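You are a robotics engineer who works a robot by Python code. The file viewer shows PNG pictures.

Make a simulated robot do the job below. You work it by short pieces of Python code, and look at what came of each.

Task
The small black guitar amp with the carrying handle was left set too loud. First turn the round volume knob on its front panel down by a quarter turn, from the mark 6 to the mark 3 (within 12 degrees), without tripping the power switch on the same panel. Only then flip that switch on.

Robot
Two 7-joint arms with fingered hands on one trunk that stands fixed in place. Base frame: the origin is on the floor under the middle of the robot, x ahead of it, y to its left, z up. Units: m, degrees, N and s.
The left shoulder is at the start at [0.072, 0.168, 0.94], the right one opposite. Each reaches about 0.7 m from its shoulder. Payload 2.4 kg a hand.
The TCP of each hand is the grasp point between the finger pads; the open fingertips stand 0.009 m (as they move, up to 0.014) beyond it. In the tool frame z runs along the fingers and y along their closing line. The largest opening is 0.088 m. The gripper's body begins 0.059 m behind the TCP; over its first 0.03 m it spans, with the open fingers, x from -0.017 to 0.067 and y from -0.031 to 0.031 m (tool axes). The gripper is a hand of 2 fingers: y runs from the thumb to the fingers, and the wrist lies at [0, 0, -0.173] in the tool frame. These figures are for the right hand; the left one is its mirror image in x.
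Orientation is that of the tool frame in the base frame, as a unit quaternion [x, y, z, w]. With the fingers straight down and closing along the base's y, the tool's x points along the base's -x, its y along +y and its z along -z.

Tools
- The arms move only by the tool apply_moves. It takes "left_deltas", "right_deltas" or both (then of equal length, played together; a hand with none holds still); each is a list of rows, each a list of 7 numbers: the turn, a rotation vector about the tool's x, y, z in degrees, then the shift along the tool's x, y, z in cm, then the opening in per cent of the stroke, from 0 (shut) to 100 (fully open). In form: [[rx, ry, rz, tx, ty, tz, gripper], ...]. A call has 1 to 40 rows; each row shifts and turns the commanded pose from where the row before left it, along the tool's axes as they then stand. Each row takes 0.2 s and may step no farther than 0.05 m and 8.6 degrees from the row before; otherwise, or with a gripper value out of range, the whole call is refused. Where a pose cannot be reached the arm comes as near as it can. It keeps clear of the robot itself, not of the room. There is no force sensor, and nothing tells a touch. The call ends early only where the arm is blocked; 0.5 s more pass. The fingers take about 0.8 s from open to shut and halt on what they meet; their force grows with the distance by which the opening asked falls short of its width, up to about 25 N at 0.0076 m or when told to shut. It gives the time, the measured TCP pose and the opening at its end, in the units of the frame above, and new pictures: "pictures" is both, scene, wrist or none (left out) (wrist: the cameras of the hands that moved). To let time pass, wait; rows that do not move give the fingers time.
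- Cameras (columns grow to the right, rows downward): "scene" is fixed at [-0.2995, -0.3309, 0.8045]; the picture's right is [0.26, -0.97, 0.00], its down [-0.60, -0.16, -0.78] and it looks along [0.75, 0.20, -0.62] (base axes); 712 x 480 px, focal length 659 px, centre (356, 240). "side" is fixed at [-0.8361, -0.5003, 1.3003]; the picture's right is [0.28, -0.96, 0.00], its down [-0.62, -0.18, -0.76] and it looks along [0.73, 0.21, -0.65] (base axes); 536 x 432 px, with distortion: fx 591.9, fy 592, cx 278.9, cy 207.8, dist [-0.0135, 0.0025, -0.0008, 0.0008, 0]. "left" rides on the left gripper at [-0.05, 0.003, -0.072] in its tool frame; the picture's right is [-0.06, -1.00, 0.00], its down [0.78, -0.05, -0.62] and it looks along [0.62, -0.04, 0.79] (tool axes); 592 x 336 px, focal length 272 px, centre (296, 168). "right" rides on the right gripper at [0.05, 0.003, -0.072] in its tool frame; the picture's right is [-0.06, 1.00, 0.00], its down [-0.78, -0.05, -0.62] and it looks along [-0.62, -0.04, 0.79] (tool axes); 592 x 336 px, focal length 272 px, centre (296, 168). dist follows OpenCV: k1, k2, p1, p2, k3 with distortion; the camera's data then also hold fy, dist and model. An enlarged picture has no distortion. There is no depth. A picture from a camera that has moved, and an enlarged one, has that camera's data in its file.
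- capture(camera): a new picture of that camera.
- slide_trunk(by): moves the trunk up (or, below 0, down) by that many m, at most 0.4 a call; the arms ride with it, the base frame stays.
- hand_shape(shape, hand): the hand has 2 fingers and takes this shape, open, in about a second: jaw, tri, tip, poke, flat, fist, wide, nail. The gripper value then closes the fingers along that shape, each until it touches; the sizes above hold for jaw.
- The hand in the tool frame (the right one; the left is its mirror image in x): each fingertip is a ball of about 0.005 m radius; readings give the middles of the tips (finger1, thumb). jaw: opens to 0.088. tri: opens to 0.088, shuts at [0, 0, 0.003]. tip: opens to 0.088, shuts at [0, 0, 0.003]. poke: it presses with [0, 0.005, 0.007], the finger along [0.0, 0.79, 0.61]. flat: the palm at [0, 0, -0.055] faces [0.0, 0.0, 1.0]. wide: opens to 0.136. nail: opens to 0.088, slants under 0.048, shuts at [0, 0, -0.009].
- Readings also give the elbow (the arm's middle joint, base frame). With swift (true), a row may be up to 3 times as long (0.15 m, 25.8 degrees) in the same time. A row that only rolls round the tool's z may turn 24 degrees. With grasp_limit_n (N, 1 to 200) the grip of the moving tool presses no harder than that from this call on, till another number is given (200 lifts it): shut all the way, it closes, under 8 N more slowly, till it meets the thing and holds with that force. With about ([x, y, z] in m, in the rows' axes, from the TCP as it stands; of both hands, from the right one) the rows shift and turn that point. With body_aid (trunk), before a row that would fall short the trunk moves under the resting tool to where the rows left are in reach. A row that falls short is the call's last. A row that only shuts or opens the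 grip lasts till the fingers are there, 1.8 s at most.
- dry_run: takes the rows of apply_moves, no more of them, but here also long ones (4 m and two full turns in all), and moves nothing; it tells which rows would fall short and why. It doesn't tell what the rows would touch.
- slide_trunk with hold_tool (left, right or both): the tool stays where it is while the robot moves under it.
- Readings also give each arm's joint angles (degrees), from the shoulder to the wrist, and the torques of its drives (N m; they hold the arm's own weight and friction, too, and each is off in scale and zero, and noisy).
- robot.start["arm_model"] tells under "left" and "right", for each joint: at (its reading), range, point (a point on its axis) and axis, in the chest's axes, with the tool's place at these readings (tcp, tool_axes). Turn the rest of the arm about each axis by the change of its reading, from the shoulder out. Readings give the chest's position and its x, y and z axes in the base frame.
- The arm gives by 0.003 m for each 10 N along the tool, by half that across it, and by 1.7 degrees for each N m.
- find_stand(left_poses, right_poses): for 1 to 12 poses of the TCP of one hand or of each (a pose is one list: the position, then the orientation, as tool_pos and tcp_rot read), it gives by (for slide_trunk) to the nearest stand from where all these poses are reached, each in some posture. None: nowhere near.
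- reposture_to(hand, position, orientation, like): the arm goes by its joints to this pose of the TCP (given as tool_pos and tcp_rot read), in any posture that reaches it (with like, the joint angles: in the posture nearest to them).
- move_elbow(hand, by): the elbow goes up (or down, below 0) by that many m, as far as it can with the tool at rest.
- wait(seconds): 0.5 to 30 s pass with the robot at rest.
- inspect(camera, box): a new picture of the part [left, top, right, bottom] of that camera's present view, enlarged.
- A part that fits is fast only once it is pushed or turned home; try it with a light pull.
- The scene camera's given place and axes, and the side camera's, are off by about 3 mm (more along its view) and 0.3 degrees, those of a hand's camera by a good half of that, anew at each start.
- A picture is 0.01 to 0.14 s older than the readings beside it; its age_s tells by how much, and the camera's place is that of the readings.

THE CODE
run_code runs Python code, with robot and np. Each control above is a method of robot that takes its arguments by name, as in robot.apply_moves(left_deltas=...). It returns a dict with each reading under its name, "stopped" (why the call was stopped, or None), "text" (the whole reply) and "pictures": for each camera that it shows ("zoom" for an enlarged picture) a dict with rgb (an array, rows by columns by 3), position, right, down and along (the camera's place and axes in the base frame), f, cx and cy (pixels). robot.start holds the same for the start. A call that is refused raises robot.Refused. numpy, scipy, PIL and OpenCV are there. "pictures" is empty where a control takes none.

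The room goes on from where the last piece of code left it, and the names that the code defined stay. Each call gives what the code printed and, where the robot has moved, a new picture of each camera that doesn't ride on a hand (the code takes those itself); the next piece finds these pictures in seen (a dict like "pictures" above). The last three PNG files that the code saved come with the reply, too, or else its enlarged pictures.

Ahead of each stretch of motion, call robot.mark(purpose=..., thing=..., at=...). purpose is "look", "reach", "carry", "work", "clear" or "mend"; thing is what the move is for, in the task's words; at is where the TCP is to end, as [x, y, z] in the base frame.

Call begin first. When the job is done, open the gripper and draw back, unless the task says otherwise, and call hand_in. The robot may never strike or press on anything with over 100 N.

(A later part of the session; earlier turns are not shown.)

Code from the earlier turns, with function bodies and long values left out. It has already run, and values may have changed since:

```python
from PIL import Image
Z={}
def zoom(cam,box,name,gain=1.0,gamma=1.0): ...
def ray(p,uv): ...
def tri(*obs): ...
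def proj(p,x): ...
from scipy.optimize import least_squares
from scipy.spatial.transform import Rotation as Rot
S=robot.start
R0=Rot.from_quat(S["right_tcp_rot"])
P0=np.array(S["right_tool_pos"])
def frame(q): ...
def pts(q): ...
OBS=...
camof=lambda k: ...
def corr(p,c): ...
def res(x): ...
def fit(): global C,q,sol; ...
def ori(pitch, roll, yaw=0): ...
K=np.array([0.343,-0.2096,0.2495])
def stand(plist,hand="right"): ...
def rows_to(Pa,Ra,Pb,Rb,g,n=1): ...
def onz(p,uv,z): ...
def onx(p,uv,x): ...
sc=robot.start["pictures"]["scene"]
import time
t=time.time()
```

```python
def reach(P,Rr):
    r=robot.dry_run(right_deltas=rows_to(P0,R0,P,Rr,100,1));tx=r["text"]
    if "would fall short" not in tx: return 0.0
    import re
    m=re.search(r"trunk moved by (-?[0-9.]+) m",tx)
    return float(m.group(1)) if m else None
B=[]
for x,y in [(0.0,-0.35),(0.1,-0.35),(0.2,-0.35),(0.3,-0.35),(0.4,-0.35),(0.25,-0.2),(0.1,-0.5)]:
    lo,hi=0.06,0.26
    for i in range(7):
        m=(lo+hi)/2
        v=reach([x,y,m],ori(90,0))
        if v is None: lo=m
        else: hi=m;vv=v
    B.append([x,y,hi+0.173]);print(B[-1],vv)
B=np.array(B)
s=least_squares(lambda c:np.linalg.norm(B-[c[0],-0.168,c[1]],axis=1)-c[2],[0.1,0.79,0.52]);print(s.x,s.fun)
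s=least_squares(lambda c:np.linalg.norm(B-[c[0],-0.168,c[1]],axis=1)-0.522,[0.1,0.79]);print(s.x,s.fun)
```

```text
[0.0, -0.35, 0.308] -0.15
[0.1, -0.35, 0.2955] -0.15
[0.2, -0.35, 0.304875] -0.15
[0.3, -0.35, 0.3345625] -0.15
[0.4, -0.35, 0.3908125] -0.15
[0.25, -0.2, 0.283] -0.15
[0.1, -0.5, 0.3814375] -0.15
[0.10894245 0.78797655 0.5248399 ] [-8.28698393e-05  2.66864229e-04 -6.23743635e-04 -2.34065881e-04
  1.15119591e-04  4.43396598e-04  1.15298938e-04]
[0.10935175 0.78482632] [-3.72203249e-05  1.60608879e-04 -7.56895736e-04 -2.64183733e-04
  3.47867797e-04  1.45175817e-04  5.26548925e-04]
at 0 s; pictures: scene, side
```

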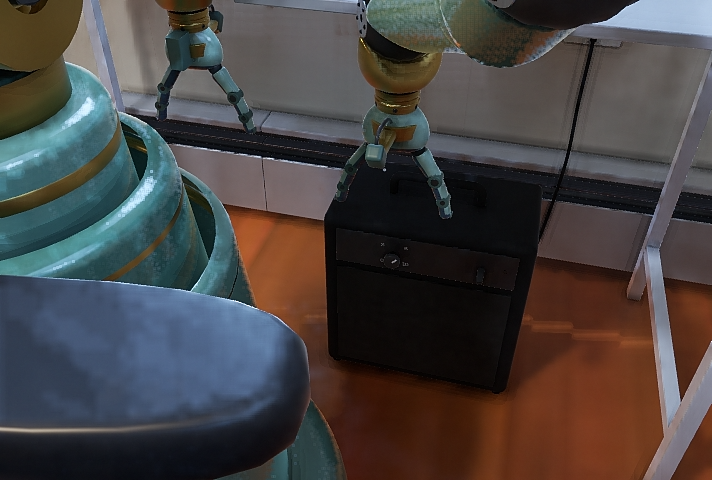

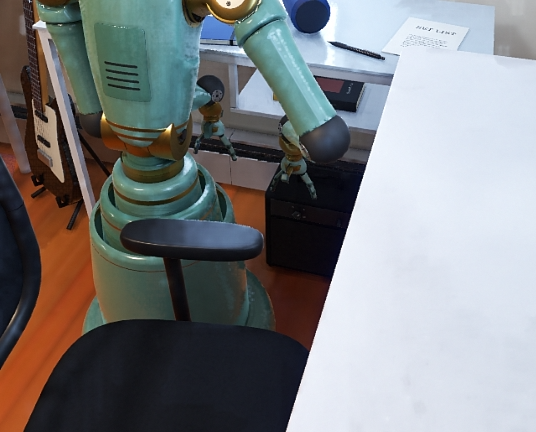

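```python
print("armrest end",tri((sc,(308,365)),(Z["d2"],(263,240))))
for z in (.58,.62,.66): print(z,onz(sc,(150,284),z),onz(sc,(270,312),z),onz(Z["d2"],(200,221),z),onz(Z["d2"],(255,228),z))
am=robot.start["arm_model"]["right"]
def fk(qd,chestP,chestR,am=am):
    T=np.eye(4);pp=[]
    for i in range(7):
        a=np.array(am["axis"][i]);a/=np.linalg.norm(a);p=np.array(am["point"][i])
        pp.append(T[:3,:3]@p+T[:3,3])
        Rm=Rot.from_rotvec(a*np.radians(qd[i]-am["at"][i])).as_matrix()
        M=np.eye(4);M[:3,:3]=Rm;M[:3,3]=p-Rm@p;T=T@M
    P=T[:3,:3]@am["tcp"]+T[:3,3];Rt=T[:3,:3]@np.array(am["tool_axes"]).T
    return chestP+chestR@P,Rot.from_matrix(chestR@Rt),[chestP+chestR@p for p in pp]
cP=np.array(S["chest position"]);cR=np.array(S["chest axes"]).T
print(fk(am["at"],cP,cR)[0])
lo=np.array(am["range"])[:,0]+2;hi=np.array(am["range"])[:,1]-2
def ik(P,Rr,q0,cP,cR):
    def f(qd):
        p,r,_=fk(qd,cP,cR);return np.r_[(p-P)*1000,(r.inv()*Rr).as_rotvec(degrees=True)*3,(qd-q0)*0.01]
    s=least_squares(f,np.clip(q0,lo+.01,hi-.01),bounds=(lo,hi));return s.x,np.linalg.norm(s.fun[:6])
cP2=np.array([0.098,0,0.772]);cR2=Rot.from_euler('y',22,degrees=True).as_matrix()
for pitch in (0,5,10,15):
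  for r0 in (90,45,0):
    qd=np.array(am["at"],float);out=[]
    for P,Rr in [([0.185,-0.237,0.284],ori(90,0)),([0.24,-0.22,0.27],ori(45,r0/2)),(K-0.05*ori(pitch,0).apply([0,0,1]),ori(pitch,r0)),(K,ori(pitch,r0)),(K,ori(pitch,r0-90))]:
        qd,e=ik(np.array(P),Rr,qd,cP2,cR2);out.append((qd.round().tolist(),round(e,1)))
    print(pitch,r0,out[2:])
```

```text
armrest end (array([-0.1518, -0.2724,  0.6211]), [0.0007, 0.0007])
0.58 [-0.089 -0.167  0.58 ] [-0.092 -0.232  0.58 ] [-0.094 -0.131  0.58 ] [-0.084 -0.234  0.58 ]
0.62 [-0.127 -0.196  0.62 ] [-0.129 -0.25   0.62 ] [-0.135 -0.151  0.62 ] [-0.126 -0.249  0.62 ]
0.66 [-0.164 -0.225  0.66 ] [-0.166 -0.267  0.66 ] [-0.177 -0.172  0.66 ] [-0.167 -0.264  0.66 ]
[ 0.18568921 -0.2363949   0.4565548 ]
0 90 [([9.0, 8.0, -11.0, 28.0, 13.0, 75.0, 1.0], np.float64(0.0)), ([17.0, 7.0, -12.0, 23.0, 13.0, 72.0, 2.0], np.float64(0.0)), ([17.0, 5.0, -3.0, 23.0, 4.0, 72.0, -86.0], np.float64(0.0))]
0 45 [([9.0, 6.0, -5.0, 28.0, 6.0, 75.0, -42.0], np.float64(0.0)), ([17.0, 6.0, -5.0, 23.0, 6.0, 72.0, -41.0], np.float64(0.0)), ([17.0, 4.0, 4.0, 23.0, -4.0, 72.0, -129.0], np.float64(0.0))]
0 0 [([9.0, 4.0, 3.0, 28.0, -2.0, 75.0, -85.0], np.float64(0.0)), ([17.0, 4.0, 2.0, 23.0, -2.0, 72.0, -85.0], np.float64(0.0)), ([18.0, 0.0, 25.0, 23.0, -26.0, 73.0, -170.0], np.float64(0.0))]
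5 90 [([0.0, 10.0, -13.0, 47.0, 17.0, 61.0, -2.0], np.float64(0.0)), ([9.0, 10.0, -13.0, 42.0, 17.0, 58.0, -1.0], np.float64(0.0)), ([8.0, 5.0, 1.0, 42.0, -1.0, 57.0, -85.0], np.float64(0.0))]
5 45 [([-0.0, 7.0, -5.0, 47.0, 8.0, 60.0, -43.0], np.float64(0.0)), ([8.0, 7.0, -5.0, 42.0, 8.0, 57.0, -43.0], np.float64(0.0)), ([8.0, 2.0, 9.0, 42.0, -10.0, 57.0, -126.0], np.float64(0.0))]
5 0 [([-0.0, 4.0, 3.0, 47.0, -2.0, 60.0, -84.0], np.float64(0.0)), ([8.0, 4.0, 3.0, 42.0, -2.0, 57.0, -84.0], np.float64(0.0)), ([9.0, -1.0, 16.0, 42.0, -19.0, 58.0, -168.0], np.float64(0.0))]
10 90 [([-5.0, 13.0, -13.0, 59.0, 21.0, 50.0, -6.0], np.float64(0.0)), ([4.0, 12.0, -14.0, 52.0, 21.0, 47.0, -4.0], np.float64(0.0)), ([4.0, 4.0, 3.0, 52.0, -3.0, 46.0, -83.0], np.float64(0.0))]
10 45 [([-6.0, 8.0, -5.0, 59.0, 10.0, 48.0, -45.0], np.float64(0.0)), ([4.0, 8.0, -6.0, 52.0, 9.0, 46.0, -44.0], np.float64(0.0)), ([4.0, 1.0, 10.0, 52.0, -14.0, 47.0, -123.0], np.float64(0.0))]
10 0 [([-6.0, 4.0, 3.0, 59.0, -3.0, 48.0, -83.0], np.float64(0.0)), ([4.0, 4.0, 3.0, 52.0, -3.0, 46.0, -83.0], np.float64(0.0)), ([5.0, -3.0, 18.0, 52.0, -25.0, 48.0, -163.0], np.float64(0.0))]
15 90 [([-9.0, 14.0, -12.0, 69.0, 25.0, 40.0, -9.0], np.float64(0.0)), ([1.0, 13.0, -13.0, 61.0, 24.0, 38.0, -8.0], np.float64(0.0)), ([0.0, 4.0, 3.0, 60.0, -5.0, 36.0, -82.0], np.float64(0.0))]
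15 45 [([-9.0, 9.0, -5.0, 69.0, 12.0, 38.0, -46.0], np.float64(0.0)), ([0.0, 9.0, -6.0, 61.0, 11.0, 37.0, -46.0], np.float64(0.0)), ([1.0, 0.0, 10.0, 60.0, -17.0, 37.0, -120.0], np.float64(0.0))]
15 0 [([-10.0, 4.0, 3.0, 69.0, -3.0, 38.0, -82.0], np.float64(0.0)), ([0.0, 4.0, 3.0, 60.0, -4.0, 36.0, -82.0], np.float64(0.0)), ([2.0, -4.0, 18.0, 61.0, -30.0, 39.0, -158.0], np.float64(0.0))]
at 0 s; pictures: none, as the robot has not moved
```

```python
robot.mark(purpose="reach",thing="volume knob",at=[0.185,-0.237,0.286])
r=robot.slide_trunk(by=-0.17)
print(r["text"]); last=r
```

```text
time_s: 1.7
left_tool_pos: [0.247, -0.025, 0.4361]
left_tcp_rot: [-0.001, 1.0, 0.001, -0.001]
left_width: 0.0877
left_shape: jaw
left_fingertips: [[0.0004, 0.0489, 0.003], [-0.0003, -0.0503, 0.0029]]
left_joint angles: [2.6, -4.5, -38.2, 97.8, -10.7, -91.4, 126.8]
left_joint torques: [1.08, -3.72, -0.72, 2.5, 0.02, 0.01, 0.0]
left_elbow: [0.0494, 0.1297, 0.6302]
left hand out of reach, approached as far as the arm can: row 1 (row 1: the arm would meet the robot's body; short by 0.128 m and 0.0 degrees)
right_tool_pos: [0.1861, -0.2368, 0.4125]
right_tcp_rot: [0.0, 1.0, 0.001, -0.001]
right_width: 0.0879
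right_shape: jaw
right_fingertips: [[0.0, 0.0489, 0.0035], [0.0004, -0.0496, 0.0032]]
right_joint angles: [-18.2, 41.7, -18.5, 112.6, 23.2, -66.9, -59.0]
right_joint torques: [-0.82, 3.55, 1.26, 1.55, -0.01, -0.02, 0.0]
right_elbow: [-0.0061, -0.3402, 0.7109]
trunk travel left (down, up): [-0.13, 0.719]
chest position: [0.0641, -0.0005, 0.9031]
chest axes: [[0.9691, 0.0003, -0.2467], [0.0, 1.0, 0.0013], [0.2467, -0.0013, 0.9691]]
at 2 s; pictures: scene, side
```

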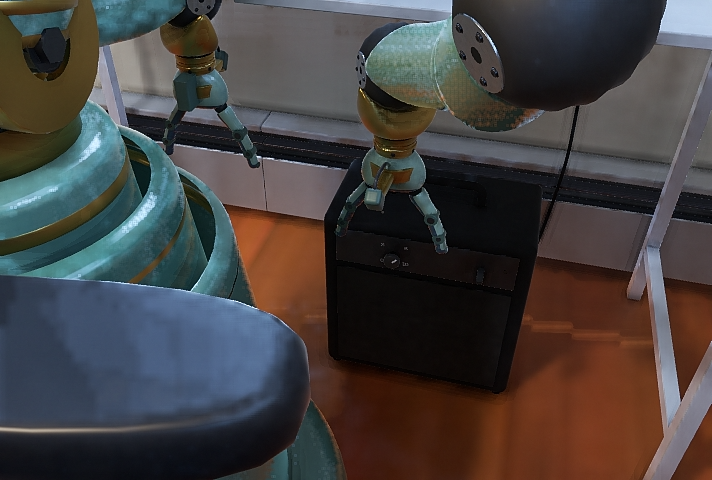

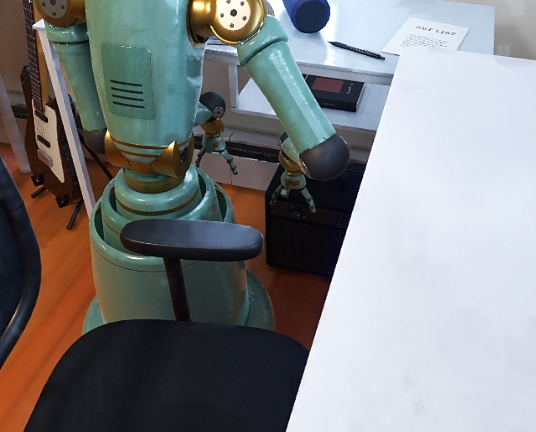

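```python
zoom("side",[0,0,260,340],"d4",1.0,0.8)
r=robot.capture(camera="left");Z["L"]=r["pictures"]["left"];Image.fromarray(Z["L"]["rgb"]).save("l.png")
r=robot.capture(camera="right");Z["Rr"]=r["pictures"]["right"];Image.fromarray(Z["Rr"]["rgb"]).save("rr.png")
print("left desk foot",onz(Z["Rr"],(545,195),0.02), "top left corner",onz(Z["d2"],(35,25),0.74), "chair back", [onz(Z["d2"],(40,260),z) for z in (.5,.6,.7)])
PL=np.array(last["left_tool_pos"]);RL=Rot.from_quat(last["left_tcp_rot"])
for tgt in ([0.21,0.16,0.436],[0.2,0.2,0.436]):
    print(robot.dry_run(left_deltas=rows_to(PL,RL,tgt,RL,100,6))["text"])
```

```text
d4 (434, 536, 3) {'position': array([-0.8361, -0.5003,  1.3003]), 'right': array([ 0.2809, -0.9597,  0.    ]), 'down': array([-0.6195, -0.1813, -0.7638]), 'along': array([ 0.733 ,  0.2145, -0.6455]), 'f': 752.2, 'cx': 358.3, 'cy': 264.9, 'age_s': 0.056}
left desk foot [0.621 0.327 0.02 ] top left corner [0.276 0.419 0.74 ] chair back [array([-0.202,  0.161,  0.5  ]), array([-0.281,  0.078,  0.6  ]), array([-0.361, -0.005,  0.7  ])]
every row is in reach
left fingertips at the last pose, as now bent (base frame): [[0.209, 0.209, 0.433], [0.209, 0.11, 0.433]]
every row is in reach
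left fingertips at the last pose, as now bent (base frame): [[0.199, 0.249, 0.433], [0.199, 0.15, 0.433]]
at 2 s; pictures: scene, side, d4.png, l.png, rr.png
```

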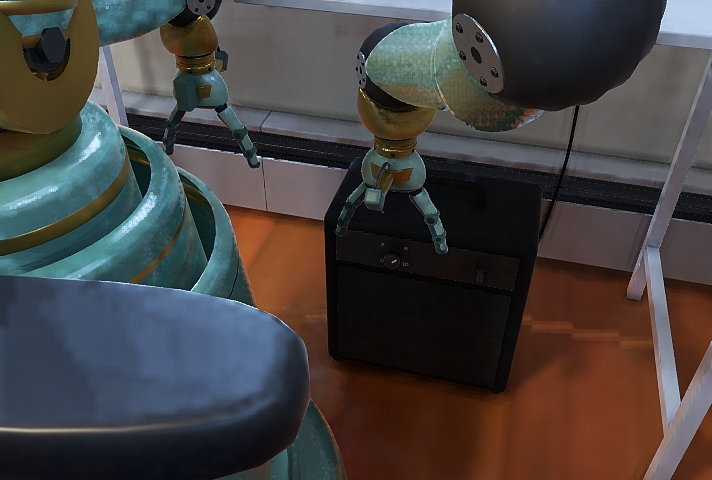

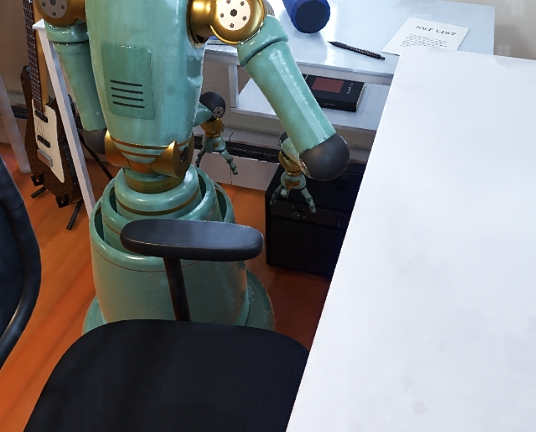

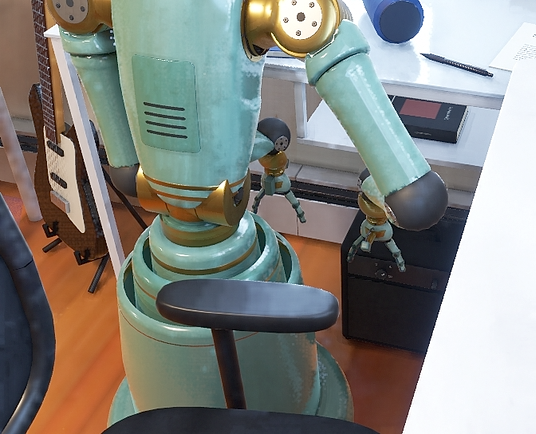

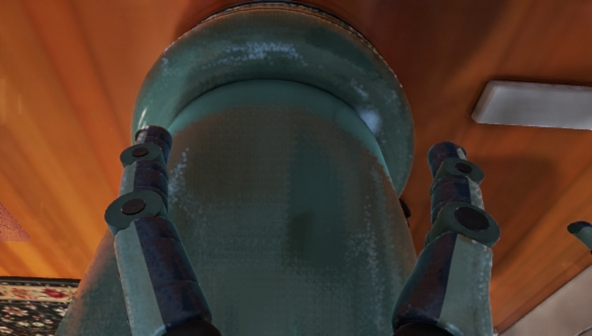

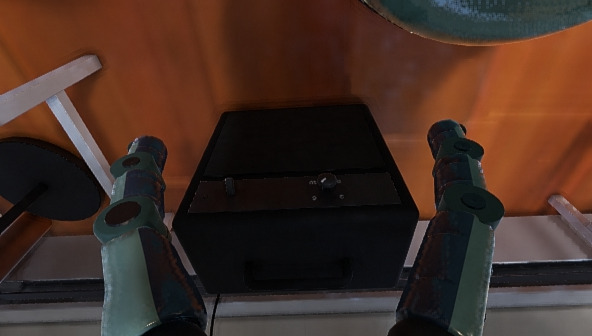

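```python
def cur(r,h="right"): return np.array(r[h+"_tool_pos"]),Rot.from_quat(r[h+"_tcp_rot"])
def ease(n):
    t=np.arange(1,n+1)/n
    return 0.5*t+0.5*(3*t**2-2*t**3)
def rows_path(Pa,Ra,poses,gs):
    rows=[];P,Rc=np.array(Pa,float),Ra
    for (Pn,Rn),g in zip(poses,gs):
        Pn=np.array(Pn,float)
        rows.append([float(v) for v in list((Rc.inv()*Rn).as_rotvec(degrees=True))+list(Rc.inv().apply(Pn-P)*100)+[g]])
        P,Rc=Pn,Rn
    return rows
def seg(Pa,Ra,Pb,Rb,n):
    rv=(Ra.inv()*Rb).as_rotvec();Pa=np.array(Pa,float);Pb=np.array(Pb,float)
    return [(Pa+(Pb-Pa)*s,Ra*Rot.from_rotvec(rv*s)) for s in ease(n)]
PR,RR=cur(last);PL,RL=cur(last,"left")
n=15
rr=rows_path(PR,RR,seg(PR,RR,[0.265,-0.228,0.398],ori(25,68),n),np.linspace(100,55,n))
rl=rows_path(PL,RL,seg(PL,RL,[0.20,0.20,0.45],RL,n),[100]*n)
print(max(np.linalg.norm(x[:3]) for x in rr))
d=robot.dry_run(left_deltas=rl,right_deltas=rr);print(d["text"])
if "fall short" not in d["text"]:
    robot.mark(purpose="reach",thing="volume knob",at=[0.265,-0.228,0.398])
    last=robot.apply_moves(left_deltas=rl,right_deltas=rr,pictures="none");print(last["text"])
```

```text
7.6013311235862835
every row is in reach
left fingertips at the last pose, as now bent (base frame): [[0.199, 0.249, 0.447], [0.199, 0.15, 0.447]]
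right fingertips at the last pose, as now bent (base frame): [[0.288, -0.21, 0.439], [0.248, -0.247, 0.356]]
time_s: 5.2
left_tool_pos: [0.1997, 0.1986, 0.4498]
left_tcp_rot: [-0.001, 1.0, 0.001, -0.001]
left_width: 0.0877
left_shape: jaw
left_fingertips: [[0.0004, 0.0489, 0.003], [-0.0003, -0.0503, 0.0029]]
left_joint angles: [-19.1, 26.8, -10.6, 122.6, 15.7, -83.6, 112.5]
left_joint torques: [-0.37, 2.76, 0.58, 2.37, -0.07, -0.07, 0.01]
left_elbow: [-0.0267, 0.2849, 0.6806]
right_tool_pos: [0.2651, -0.2286, 0.4005]
right_tcp_rot: [0.471, 0.7, 0.298, 0.447]
right_width: 0.042
right_shape: jaw
right_fingertips: [[0.0001, 0.0255, 0.0024], [0.0002, -0.0271, 0.0037]]
right_joint angles: [-21.2, 18.0, -9.4, 81.9, 35.5, 22.2, -39.8]
right_joint torques: [-2.12, 1.51, 0.55, 1.32, -0.06, 0.1, -0.02]
right_elbow: [-0.048, -0.2456, 0.6685]
left joints allow a turn about the tool's z of: [360.0, -90.0]
right joints allow a turn about the tool's z of: [230.0, -200.0]
trunk travel left (down, up): [-0.13, 0.719]
chest position: [0.0626, 0.0002, 0.9008]
chest axes: [[0.969, 0.0, -0.2471], [0.0, 1.0, 0.0], [0.2471, 0.0, 0.969]]
at 5 s; pictures: scene, side
```

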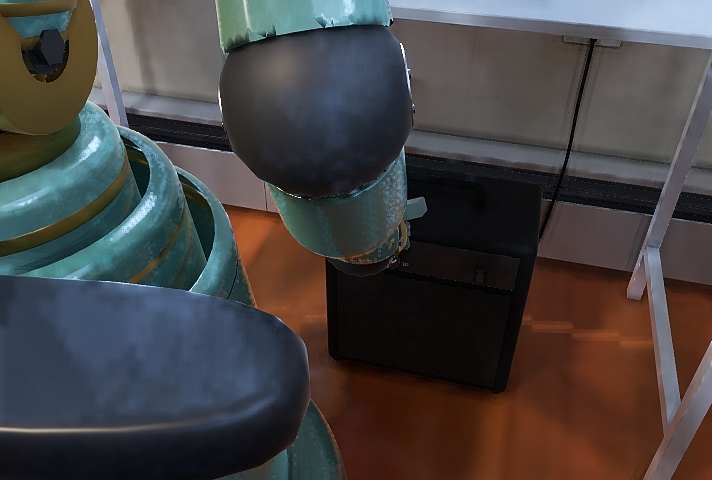

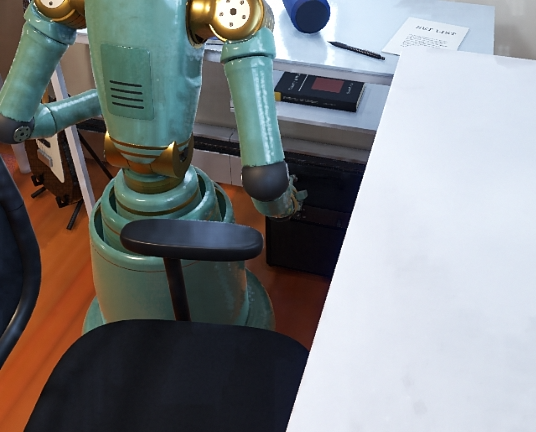

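```python
zoom("side",[110,200,280,330],"d5",1.0,0.7)
zoom("scene",[0,250,340,480],"s6",1.0,0.8)
r=robot.capture(camera="right");Z["h0"]=r["pictures"]["right"];Image.fromarray(Z["h0"]["rgb"]).save("rr.png")
```

```text
d5 (434, 536, 3) {'position': array([-0.8361, -0.5003,  1.3003]), 'right': array([ 0.2809, -0.9597,  0.    ]), 'down': array([-0.6195, -0.1813, -0.7638]), 'along': array([ 0.733 ,  0.2145, -0.6455]), 'f': 1861.5, 'cx': 532.5, 'cy': 36.4, 'age_s': 0.077}
s6 (480, 712, 3) {'position': array([-0.2995, -0.3309,  0.8045]), 'right': array([ 0.2607, -0.9654,  0.    ]), 'down': array([-0.602 , -0.1626, -0.7817]), 'along': array([ 0.7547,  0.2038, -0.6236]), 'f': 1376.1, 'cx': 743.0, 'cy': -20.9, 'age_s': 0.073}
at 5 s; pictures: d5.png, s6.png, rr.png
```

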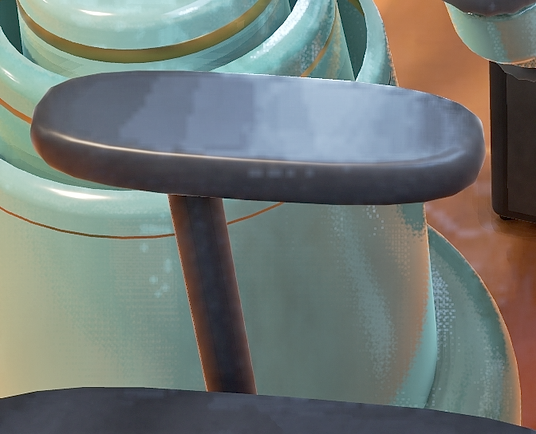

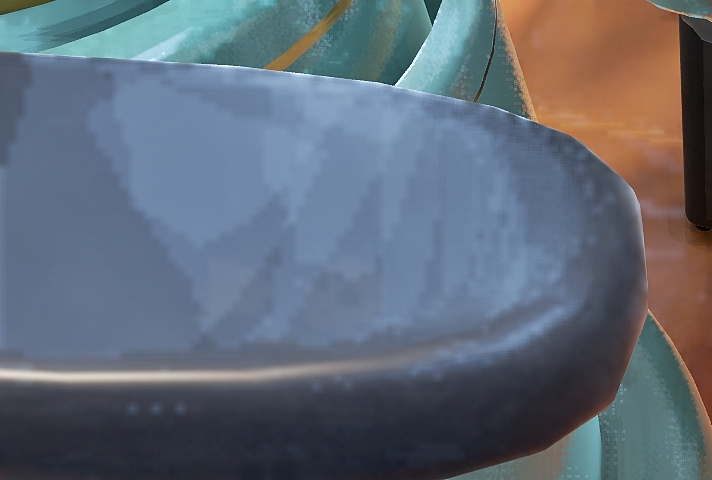

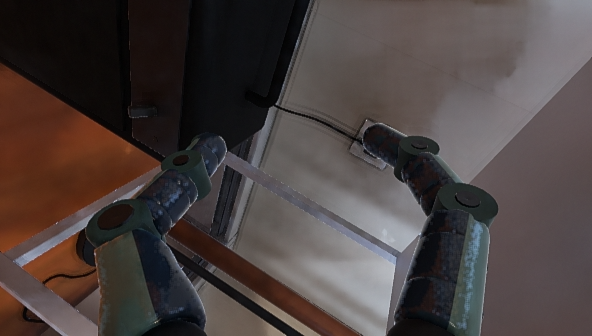

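```python
for z in (.58,.60,.62,.64,.66):
    print(z,"scene far/near/end",onz(Z["s6"],(200,64),z),onz(Z["s6"],(200,480),z-0.02),onz(Z["s6"],(647,280),z-0.008),"side",onz(Z["d5"],(330,82),z),onz(Z["d5"],(330,205),z-0.02),onz(Z["d5"],(486,145),z-.008))
zoom("right",[110,85,180,135],"h1",1.6,0.6)
```

```text
0.58 scene far/near/end [-0.094 -0.139  0.58 ] [-0.183 -0.189  0.56 ] [-0.122 -0.262  0.572] side [-0.091 -0.159  0.58 ] [-0.167 -0.187  0.56 ] [-0.108 -0.26   0.572]
0.6 scene far/near/end [-0.112 -0.156  0.6  ] [-0.193 -0.201  0.58 ] [-0.138 -0.268  0.592] side [-0.111 -0.169  0.6  ] [-0.185 -0.195  0.58 ] [-0.128 -0.266  0.592]
0.62 scene far/near/end [-0.131 -0.173  0.62 ] [-0.202 -0.213  0.6  ] [-0.153 -0.274  0.612] side [-0.132 -0.178  0.62 ] [-0.203 -0.204  0.6  ] [-0.148 -0.273  0.612]
0.64 scene far/near/end [-0.149 -0.19   0.64 ] [-0.212 -0.224  0.62 ] [-0.168 -0.28   0.632] side [-0.153 -0.188  0.64 ] [-0.221 -0.212  0.62 ] [-0.168 -0.28   0.632]
0.66 scene far/near/end [-0.167 -0.207  0.66 ] [-0.221 -0.236  0.64 ] [-0.183 -0.286  0.652] side [-0.174 -0.197  0.66 ] [-0.239 -0.221  0.64 ] [-0.188 -0.286  0.652]
h1 (336, 592, 3) {'position': array([ 0.1932, -0.1817,  0.4159]), 'right': array([0.3993, 0.324 , 0.8576]), 'down': array([-0.4549, -0.7422,  0.4922]), 'along': array([ 0.796 , -0.5867, -0.149 ]), 'f': 1831.5, 'cx': 1310.7, 'cy': 557.8, 'age_s': 0.021}
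at 5 s; pictures: h1.png
```

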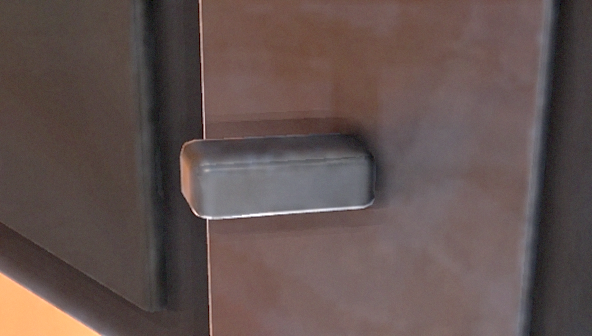

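```python
robot.mark(purpose="reach",thing="volume knob",at=[0.265,-0.228,0.272])
last=robot.slide_trunk(by=-0.128);print(last["text"])
r=robot.capture(camera="right");Z["h2"]=r["pictures"]["right"];Image.fromarray(Z["h2"]["rgb"]).save("rr.png")
```

```text
time_s: 7.3
left_tool_pos: [0.1986, 0.2, 0.3224]
left_tcp_rot: [0.0, 1.0, 0.002, 0.0]
left_width: 0.0877
left_shape: jaw
left_fingertips: [[0.0004, 0.0489, 0.003], [-0.0003, -0.0503, 0.0029]]
left_joint angles: [-18.7, 28.0, -9.8, 125.9, 13.7, -79.5, 113.8]
left_joint torques: [-1.04, 2.59, 0.4, 2.19, 0.0, 0.09, -0.03]
left_elbow: [-0.0214, 0.2922, 0.5663]
right_tool_pos: [0.2647, -0.228, 0.2703]
right_tcp_rot: [0.473, 0.7, 0.298, 0.444]
right_width: 0.0479
right_shape: jaw
right_fingertips: [[-0.0008, 0.0283, 0.0029], [-0.0002, -0.0303, 0.0028]]
right_joint angles: [-18.6, 13.2, -3.0, 83.0, 16.6, 23.3, -25.5]
right_joint torques: [-2.7, 1.21, 0.25, 1.09, 0.02, 0.2, 0.01]
right_elbow: [-0.0391, -0.2327, 0.5474]
trunk travel left (down, up): [-0.002, 0.847]
chest position: [0.0963, 0.0003, 0.7749]
chest axes: [[0.9243, 0.0, -0.3816], [0.0, 1.0, -0.0001], [0.3816, 0.0001, 0.9243]]
at 7 s; pictures: scene, side, rr.png
```

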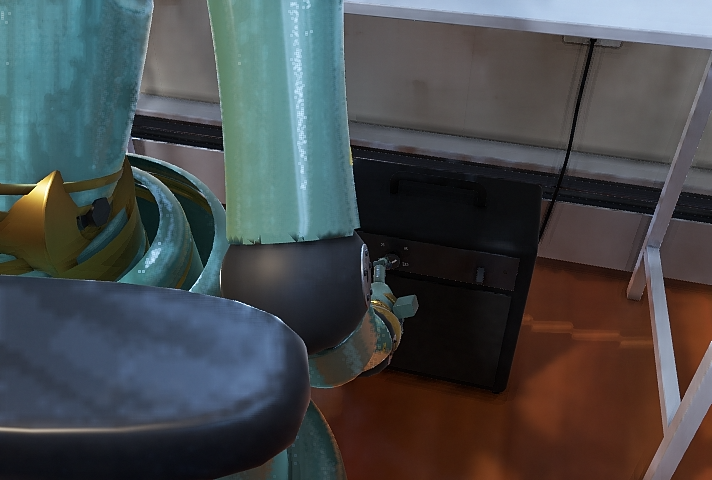

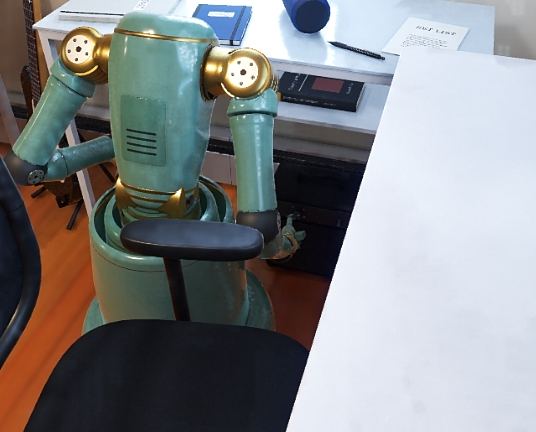

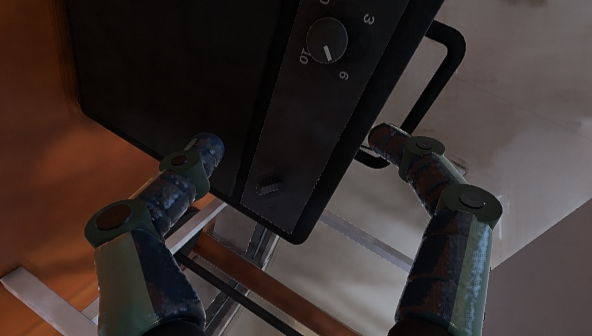

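```python
zoom("right",[280,0,400,90],"h3",1.5,0.6)
zoom("right",[230,160,330,245],"h4",1.6,0.55)
```

```text
h3 (336, 592, 3) {'position': array([ 0.193 , -0.1817,  0.2892]), 'right': array([0.4061, 0.3175, 0.8569]), 'down': array([-0.4526, -0.7447,  0.4905]), 'along': array([ 0.7938, -0.587 , -0.1587]), 'f': 1017.5, 'cx': 131.7, 'cy': 627.2, 'age_s': 0.044}
h4 (336, 592, 3) {'position': array([ 0.193 , -0.1817,  0.2892]), 'right': array([0.4061, 0.3175, 0.8569]), 'down': array([-0.4526, -0.7447,  0.4905]), 'along': array([ 0.7938, -0.587 , -0.1587]), 'f': 1077.4, 'cx': 359.2, 'cy': 31.6, 'age_s': 0.044}
at 7 s; pictures: h3.png, h4.png
```

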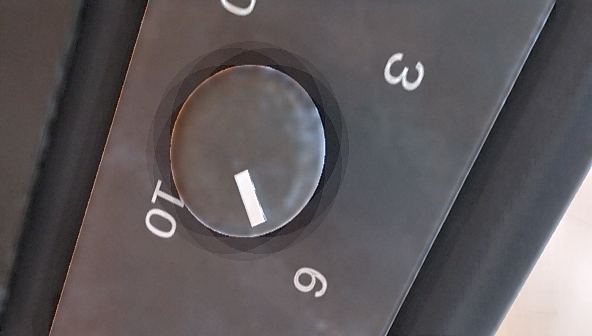

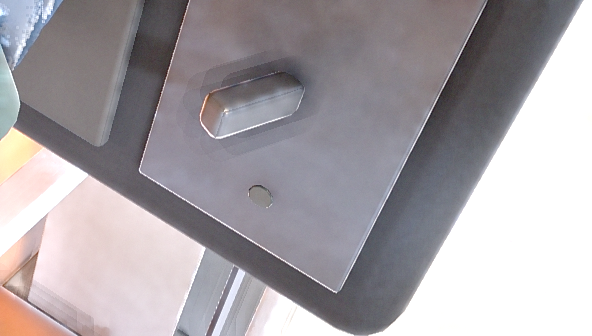

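```python
OBS+=[("knob","h3",(248,151),1.5),("m3","h3",(404,72),1.5),("m6","h3",(310,282),1.5),("m10","h3",(164,210),1.5),
("led","h4",(260,196),1.5),("TR","h4",(336,291),1.5),("BR","h4",(139,172),1.5),("swtip","h4",(208,116),3),("swtip","h1",(192,179),3)]
fit();print(res(sol.x)[-37:].round(1))
P=pts(q);print({k:v.round(4) for k,v in P.items()})
def onplane(k,uv,nn):
    p=corr(Z[k],C[camof(k)]);o,d=ray(p,uv);O,u,v,n=frame(q)
    t=((O+nn*n-o)@n)/(d@n);X=o+t*d-O;return np.array([X@u,X@v])
for k,a,b in [("h3",(241,173),(259,223)),("s2",(326,327),(370,301))]:
    A=onplane(k,a,q["hk"]+.004);Bq=onplane(k,b,q["hk"]+.004);d=Bq-A;print(k,A,Bq,np.degrees(np.arctan2(d[0],d[1])))
print([np.linalg.norm(onplane("h3",uv,q["hk"])) for uv in [(171,151),(326,151),(248,65),(248,237)]])
# lever's near top edge (viewer's left side, upper face): tip and root, on the plane u = usw-0.004
def onside(k,uv,uu):
    p=corr(Z[k],C[camof(k)]);o,d=ray(p,uv);O,u,v,n=frame(q)
    t=((O+uu*u-o)@u)/(d@u);X=o+t*d-O;return np.array([X@n,X@v]).round(4)
print([onside("h4",uv,q["usw"]-.004) for uv in [(205,96),(281,72),(218,112),(301,88)]],[onside("h4",uv,q["usw"]+.004) for uv in [(216,138),(296,111)]])
```

```text
10.838222311169499
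{'x': (np.float64(0.358), np.float64(0.0007)), 'y': (np.float64(-0.2092), np.float64(0.0008)), 'z': (np.float64(0.2483), np.float64(0.001)), 'yaw': (np.float64(0.0016), np.float64(0.0029)), 'hk': (np.float64(0.0142), np.float64(0.0005)), 'uL': (np.float64(-0.0792), np.float64(0.0004)), 'uR': (np.float64(0.1598), np.float64(0.0005)), 'vT': (np.float64(0.0282), np.float64(0.0005)), 'vB': (np.float64(-0.0261), np.float64(0.0005)), 'u3': (np.float64(-0.0154), np.float64(0.0003)), 'v3': (np.float64(0.0133), np.float64(0.0004)), 'u6': (np.float64(0.0159), np.float64(0.0003)), 'v6': (np.float64(0.0133), np.float64(0.0004)), 'u10': (np.float64(0.016), np.float64(0.0003)), 'v10': (np.float64(-0.0136), np.float64(0.0004)), 'u0': (np.float64(-0.0157), np.float64(0.0003)), 'v0': (np.float64(-0.0135), np.float64(0.0006)), 'uled': (np.float64(0.1454), np.float64(0.0005)), 'vled': (np.float64(0.0028), np.float64(0.0005)), 'usw': (np.float64(0.1154), np.float64(0.0006)), 'vtip': (np.float64(-0.0084), np.float64(0.0008)), 'ntip': (np.float64(0.0174), np.float64(0.0008)), 'vfoot_n': (np.float64(-0.012), np.float64(0.0019)), 'ufl': (np.float64(-0.086), np.float64(0.0017)), 'ufr': (np.float64(0.1676), np.float64(0.0016))}
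[[ 0.0004  0.0007 -0.0037  0.0005  0.0039 -0.0029]
 [ 0.0001  0.0003 -0.0001  0.0004  0.0019 -0.0004]
 [ 0.001  -0.001  -0.0008 -0.0005  0.0024 -0.0014]]
[-0.5  0.6  0.  -0.2 -0.1 -0.3 -0.  -0.2 -0.  -1.   0.9  1.6  0.3 -0.6
  0.5 -0.3 -0.7  0.2  0.1  0.2 -0.7  0.1  0.7 -0.6  0.   0.1 -0.   0.1
  0.4 -0.1  0.6 -0.5 -0.3 -0.2  0.8 -0.4  0.2]
{'knob': array([ 0.3438, -0.2092,  0.2483]), 'TL': array([ 0.3578, -0.13  ,  0.2765]), 'TR': array([ 0.3582, -0.3691,  0.2765]), 'BL': array([ 0.3578, -0.13  ,  0.2222]), 'BR': array([ 0.3582, -0.3691,  0.2222]), 'm3': array([ 0.3579, -0.1938,  0.2617]), 'm6': array([ 0.358 , -0.2251,  0.2617]), 'm10': array([ 0.358 , -0.2252,  0.2348]), 'm0': array([ 0.3579, -0.1936,  0.2348]), 'led': array([ 0.3582, -0.3546,  0.2511]), 'swtip': array([ 0.3408, -0.3246,  0.2399]), 'fl': array([ 0.3698, -0.1232,  0.    ]), 'fr': array([ 0.3703, -0.3769,  0.    ]), 't0': array([ 0.1849, -0.1882,  0.4523]), 't1': array([ 0.1841, -0.2862,  0.4525])}
h3 [0.0019695  0.00134725] [0.00684594 0.00637964] 44.09837940574673
s2 [0.00172211 0.00101796] [0.00696917 0.00634207] 44.58235749229618
[np.float64(0.011536523951211809), np.float64(0.011274796272100396), np.float64(0.010730194580454142), np.float64(0.011269175153378622)]
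[array([ 0.0177, -0.0104]), array([ 0.0002, -0.0027]), array([ 0.0196, -0.0063]), array([0.0013, 0.0027])] [array([ 0.0179, -0.0055]), array([-0.0009,  0.0031])]
at 7 s; pictures: none, as the robot has not moved
```

```python
KC=np.array([0.3438,-0.2092,0.2485])
tz=np.array([np.cos(np.radians(7)),np.sin(np.radians(7))*.7071,-np.sin(np.radians(7))*.7071])
ax=np.cross([1,0,0],tz);ax/=np.linalg.norm(ax)
RG=Rot.from_rotvec(ax*np.radians(7))*ori(0,70)
PG=KC+np.array([0.002,0,0])-RG.apply([0,-0.0007,0.003])
print(PG)
PR,RR=cur(last)
n=9;poses=[]
rv=(RR.inv()*RG).as_rotvec();Pm=PG-np.array([0.045,0,0])
for s in [0.08,0.21,0.36,0.51,0.65,0.77,0.87,0.95,1.0]:
    p=(1-s)**2*PR+2*s*(1-s)*Pm+s*s*PG
    poses.append((p,RR*Rot.from_rotvec(rv*min(1,s/0.77))))
rin=rows_path(PR,RR,poses,np.linspace(54,46,n))
def turn_poses(P,Rr,C0,angs):
    return [(C0+Rot.from_euler('x',-a,degrees=True).apply(P-C0),Rot.from_euler('x',-a,degrees=True)*Rr) for a in angs]
rturn=rows_path(PG,RG,turn_poses(PG,RG,KC,90*ease(14)),[0]*14)
print(max(np.linalg.norm(x[:3]) for x in rin+rturn))
d=robot.dry_run(right_deltas=rin+rturn);print(d["text"])
if "fall short" not in d["text"]:
    robot.mark(purpose="reach",thing="volume knob",at=[float(v) for v in PG])
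    last=robot.apply_moves(right_deltas=rin,pictures="wrist");print(last["text"])
    Z["h5"]=last["pictures"]["right"];Image.fromarray(Z["h5"]["rgb"]).save("rr.png")
    zoom("right",[176,70,416,230],"h6",1.5,0.6)
```

```text
[ 0.34285841 -0.20921755  0.24941475]
8.002915451895042
every row is in reach
right fingertips at the last pose, as now bent (base frame): [[0.347, -0.182, 0.24], [0.344, -0.237, 0.26]]
time_s: 9.6
left_tool_pos: [0.1998, 0.1998, 0.3221]
left_tcp_rot: [0.0, 1.0, 0.002, 0.0]
left_width: 0.0877
left_shape: jaw
left_fingertips: [[0.0004, 0.0489, 0.003], [-0.0003, -0.0503, 0.0029]]
left_joint angles: [-18.7, 27.9, -9.9, 125.7, 13.7, -79.4, 113.8]
left_joint torques: [-1.5, 3.23, 0.69, 2.25, 0.01, 0.0, 0.02]
left_elbow: [-0.0218, 0.291, 0.5686]
right_tool_pos: [0.342, -0.208, 0.2503]
right_tcp_rot: [0.396, 0.619, 0.414, 0.538]
right_width: 0.0405
right_shape: jaw
right_fingertips: [[0.0002, 0.0255, 0.0033], [0.0008, -0.026, 0.0033]]
right_joint angles: [10.5, 11.0, -13.2, 38.6, 11.0, 60.1, -16.7]
right_joint torques: [0.44, 1.09, 0.4, 0.94, -0.01, 0.1, -0.02]
right_elbow: [0.0877, -0.2131, 0.5029]
right joints allow a turn about the tool's z of: [200.0, -20.0]
trunk travel left (down, up): [-0.002, 0.847]
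chest position: [0.0968, 0.0003, 0.7749]
chest axes: [[0.9241, -0.0001, -0.3821], [0.0, 1.0, -0.0002], [0.3821, 0.0002, 0.9241]]
h6 (336, 592, 3) {'position': array([ 0.2647, -0.1675,  0.2427]), 'right': array([0.0511, 0.286 , 0.9568]), 'down': array([-0.5297, -0.8045,  0.2688]), 'along': array([ 0.8467, -0.5206,  0.1103]), 'f': 572.4, 'cx': 296.0, 'cy': 205.8, 'age_s': 0.047}
at 10 s; pictures: scene, side, rr.png, h6.png
```

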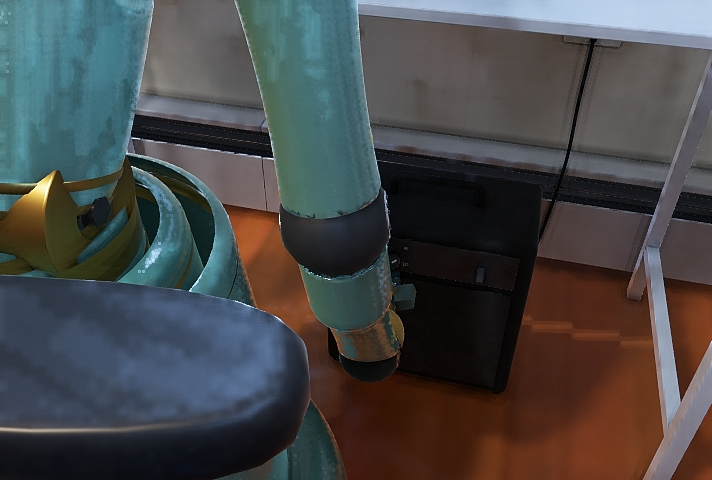

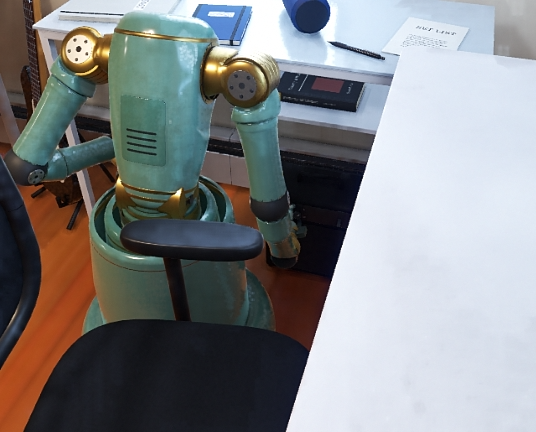

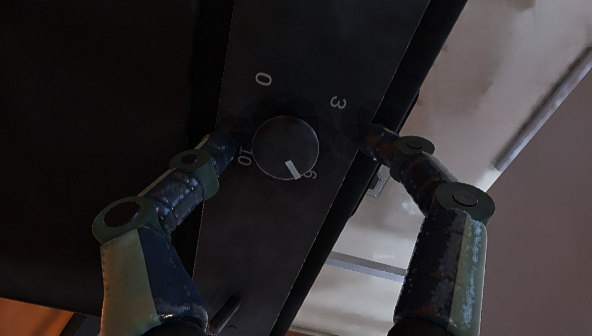

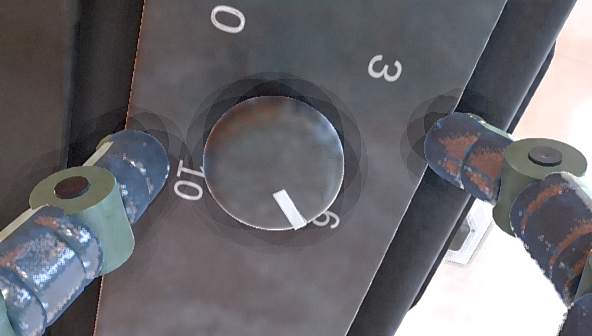

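```python
OBS+=[("knob","h6",(274,163),2),("m3","h6",(384,68),2),("m0","h6",(227,19),2),("m10","h6",(189,181),2)]
fit();print(res(sol.x)[-27:-19].round(1))
PR,RR=cur(last);P=pts(q)
print("knob",P["knob"],"in tool",RR.inv().apply(P["knob"]-PR))
for t in last["right_fingertips"]:
    print(proj(Z["h6"],PR+RR.apply(t)),proj(corr(Z["h6"],C[2]),PR+RR.apply(t)))
print((RG.inv()*RR).as_rotvec(degrees=True))
print(robot.dry_run(right_deltas=rturn)["text"])
print(robot.dry_run(right_deltas=[[0,0,-7.5,0,0,0,0]]*12)["text"])
```

```text
13.571191592929848
{'x': (np.float64(0.3576), np.float64(0.0006)), 'y': (np.float64(-0.2089), np.float64(0.0006)), 'z': (np.float64(0.2485), np.float64(0.0008)), 'yaw': (np.float64(0.0009), np.float64(0.0028)), 'hk': (np.float64(0.014), np.float64(0.0004)), 'uL': (np.float64(-0.0794), np.float64(0.0003)), 'uR': (np.float64(0.1601), np.float64(0.0005)), 'vT': (np.float64(0.0284), np.float64(0.0003)), 'vB': (np.float64(-0.0261), np.float64(0.0004)), 'u3': (np.float64(-0.0156), np.float64(0.0002)), 'v3': (np.float64(0.0136), np.float64(0.0002)), 'u6': (np.float64(0.0159), np.float64(0.0002)), 'v6': (np.float64(0.0135), np.float64(0.0003)), 'u10': (np.float64(0.016), np.float64(0.0002)), 'v10': (np.float64(-0.0136), np.float64(0.0002)), 'u0': (np.float64(-0.0157), np.float64(0.0002)), 'v0': (np.float64(-0.0135), np.float64(0.0002)), 'uled': (np.float64(0.1456), np.float64(0.0005)), 'vled': (np.float64(0.0029), np.float64(0.0004)), 'usw': (np.float64(0.1155), np.float64(0.0006)), 'vtip': (np.float64(-0.0083), np.float64(0.0007)), 'ntip': (np.float64(0.0176), np.float64(0.0008)), 'vfoot_n': (np.float64(-0.0119), np.float64(0.0018)), 'ufl': (np.float64(-0.0864), np.float64(0.0016)), 'ufr': (np.float64(0.1677), np.float64(0.0015))}
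[[ 0.0006  0.0009 -0.0056  0.0008  0.0032 -0.0025]
 [ 0.0002  0.0003 -0.0008  0.0004  0.0016 -0.0001]
 [ 0.0009 -0.     -0.0019  0.0026  0.0032 -0.0011]]
[-0.   0.4 -0.5  0.9  0.1  0.   0.4 -0.3]
knob [ 0.34369827 -0.20894074  0.24847524] in tool [-0.00044676 -0.0019591   0.00174963]
[457.48764029 143.02009563] [446.24957859 146.09716224]
[129.20202663 156.91865178] [125.05228075 159.21736201]
[-0.38691186 -0.13074237 -0.027382  ]
every row is in reach
right fingertips at the last pose, as now bent (base frame): [[0.347, -0.185, 0.241], [0.344, -0.233, 0.259]]
every row is in reach
right fingertips at the last pose, as now bent (base frame): [[0.343, -0.185, 0.242], [0.349, -0.233, 0.26]]
at 10 s; pictures: scene, side
```

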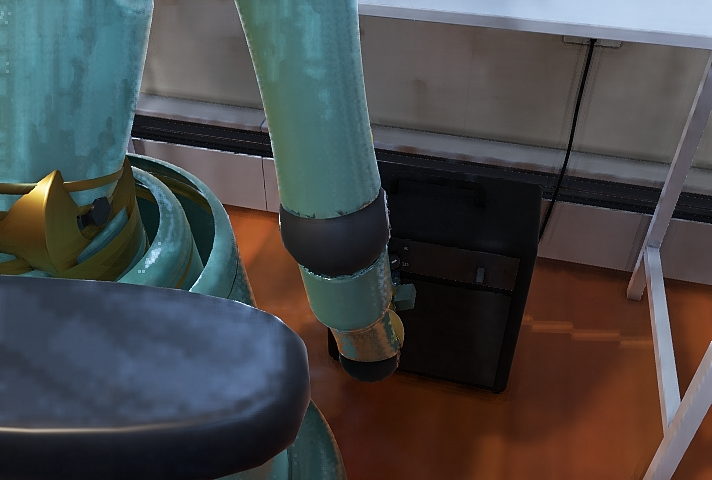

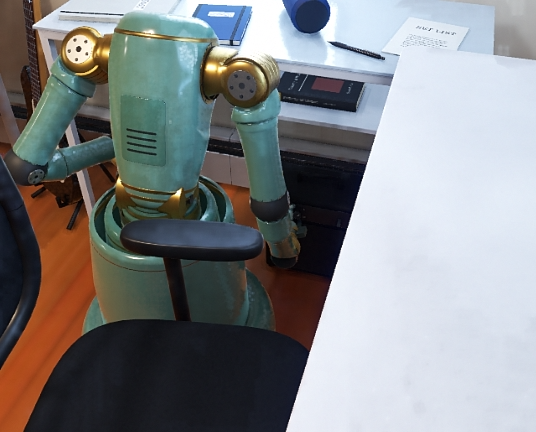

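```python
robot.mark(purpose="reach",thing="volume knob",at=[float(v) for v in PR+RR.apply([0,-0.002,0])])
last=robot.apply_moves(right_deltas=[[0,0,0,-0.03,-0.2,0.02,36],[0,0,0,0,0,0,0]],grasp_limit_n=14,pictures="wrist");print(last["text"])
zoom("right",[176,70,416,230],"h7",1.5,0.6)
```

```text
time_s: 11.2
left_tool_pos: [0.1999, 0.1998, 0.322]
left_tcp_rot: [0.0, 1.0, 0.002, -0.001]
left_width: 0.0877
left_shape: jaw
left_fingertips: [[0.0004, 0.0489, 0.003], [-0.0003, -0.0503, 0.0029]]
left_joint angles: [-18.7, 27.9, -9.9, 125.7, 13.7, -79.4, 113.8]
left_joint torques: [-1.65, 3.38, 0.66, 2.41, 0.01, 0.02, -0.01]
left_elbow: [-0.0218, 0.291, 0.5686]
right_tool_pos: [0.3443, -0.2095, 0.2481]
right_tcp_rot: [0.395, 0.619, 0.414, 0.537]
right_width: 0.0159
right_shape: jaw
right_fingertips: [[-0.0003, 0.0099, 0.0029], [0.0004, -0.0146, 0.0034]]
right_joint angles: [11.6, 10.9, -13.4, 36.8, 10.9, 60.8, -16.4]
right_joint torques: [-1.64, 1.09, 0.14, -0.12, -0.03, 0.24, 0.03]
right_elbow: [0.0922, -0.2106, 0.4996]
right joints allow a turn about the tool's z of: [200.0, -20.0]
trunk travel left (down, up): [-0.002, 0.847]
chest position: [0.0983, -0.0013, 0.7747]
chest axes: [[0.924, 0.0001, -0.3824], [-0.0001, 1.0, -0.0001], [0.3824, 0.0002, 0.924]]
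h7 (336, 592, 3) {'position': array([ 0.2677, -0.168 ,  0.2421]), 'right': array([0.0525, 0.2849, 0.9571]), 'down': array([-0.5286, -0.8052,  0.2687]), 'along': array([ 0.8473, -0.52  ,  0.1083]), 'f': 572.4, 'cx': 296.0, 'cy': 205.8, 'age_s': 0.045}
at 11 s; pictures: scene, side, h7.png
```

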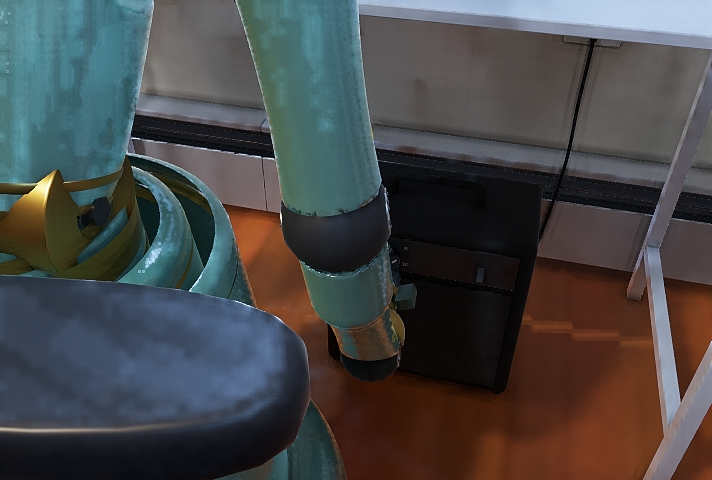

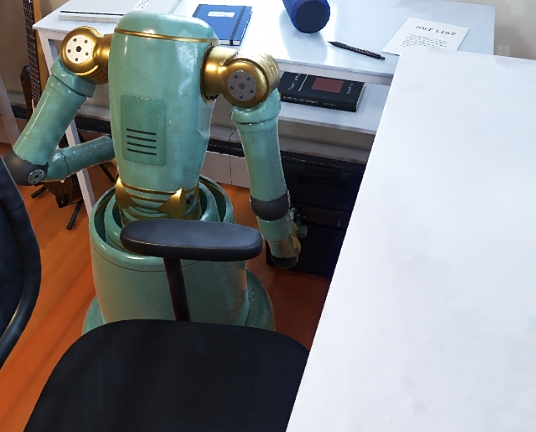

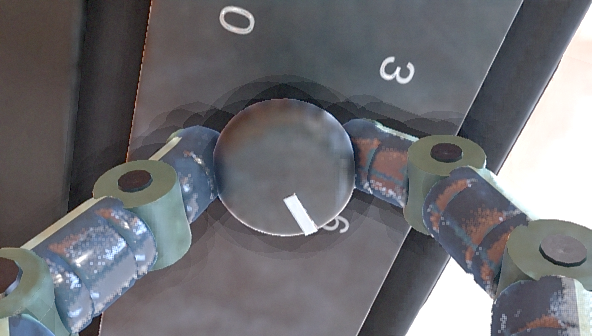

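```python
PR,RR=cur(last)
print("knob offset in this picture",onplane("h7",(285,167),q["hk"]), RR.inv().apply(pts(q)["knob"]-PR))
KC=np.array([0.3437,-0.2092,0.2480])
rturn=rows_path(PR,RR,turn_poses(PR,RR,KC,90*ease(15)),[0]*15)
d=robot.dry_run(right_deltas=rturn);print(d["text"])
if "fall short" not in d["text"]:
    robot.mark(purpose="work",thing="volume knob",at=[float(v) for v in turn_poses(PR,RR,KC,[90])[0][0]])
    Rbefore=RR
    last=robot.apply_moves(right_deltas=rturn,pictures="wrist");print(last["text"])
    Image.fromarray(last["pictures"]["right"]["rgb"]).save("rr.png")
    zoom("right",[176,70,416,230],"h8",1.5,0.6)
    print((cur(last)[1]*Rbefore.inv()).as_rotvec(degrees=True))
```

```text
knob offset in this picture [-0.00112833  0.00079876] [ 0.00046219  0.0005178  -0.00057786]
every row is in reach
right fingertips at the last pose, as now bent (base frame): [[0.346, -0.201, 0.246], [0.345, -0.225, 0.254]]
time_s: 14.6
left_tool_pos: [0.1999, 0.1998, 0.322]
left_tcp_rot: [0.0, 1.0, 0.002, -0.001]
left_width: 0.0877
left_shape: jaw
left_fingertips: [[0.0004, 0.0489, 0.003], [-0.0003, -0.0503, 0.0029]]
left_joint angles: [-18.8, 28.0, -9.8, 126.2, 13.7, -79.5, 113.9]
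left_joint torques: [-1.6, 3.66, 0.6, 2.19, 0.0, 0.01, 0.01]
left_elbow: [-0.0227, 0.2927, 0.5654]
right_tool_pos: [0.3453, -0.2103, 0.2485]
right_tcp_rot: [-0.102, 0.73, -0.143, 0.661]
right_width: 0.0124
right_shape: jaw
right_fingertips: [[0.0004, 0.0104, 0.004], [-0.0002, -0.012, 0.0018]]
right_joint angles: [10.6, 10.4, -19.7, 41.0, 29.5, 59.4, -117.7]
right_joint torques: [-2.6, 0.69, -0.2, 0.15, -0.11, 0.59, -0.04]
right_elbow: [0.0835, -0.2099, 0.4977]
right joints allow a turn about the tool's z of: [300.0, -10.0]
trunk travel left (down, up): [-0.002, 0.847]
chest position: [0.0976, 0.0002, 0.7737]
chest axes: [[0.9232, 0.0, -0.3844], [-0.0001, 1.0, -0.0001], [0.3844, 0.0001, 0.9232]]
h8 (336, 592, 3) {'position': array([ 0.2679, -0.2181,  0.207 ]), 'right': array([ 0.0479,  0.9576, -0.2841]), 'down': array([-0.5308,  0.2654,  0.8049]), 'along': array([0.8461, 0.1123, 0.521 ]), 'f': 572.4, 'cx': 296.0, 'cy': 205.8, 'age_s': 0.039}
[-89.94060988  -0.36810931   0.13275865]
at 15 s; pictures: scene, side, rr.png, h8.png
```

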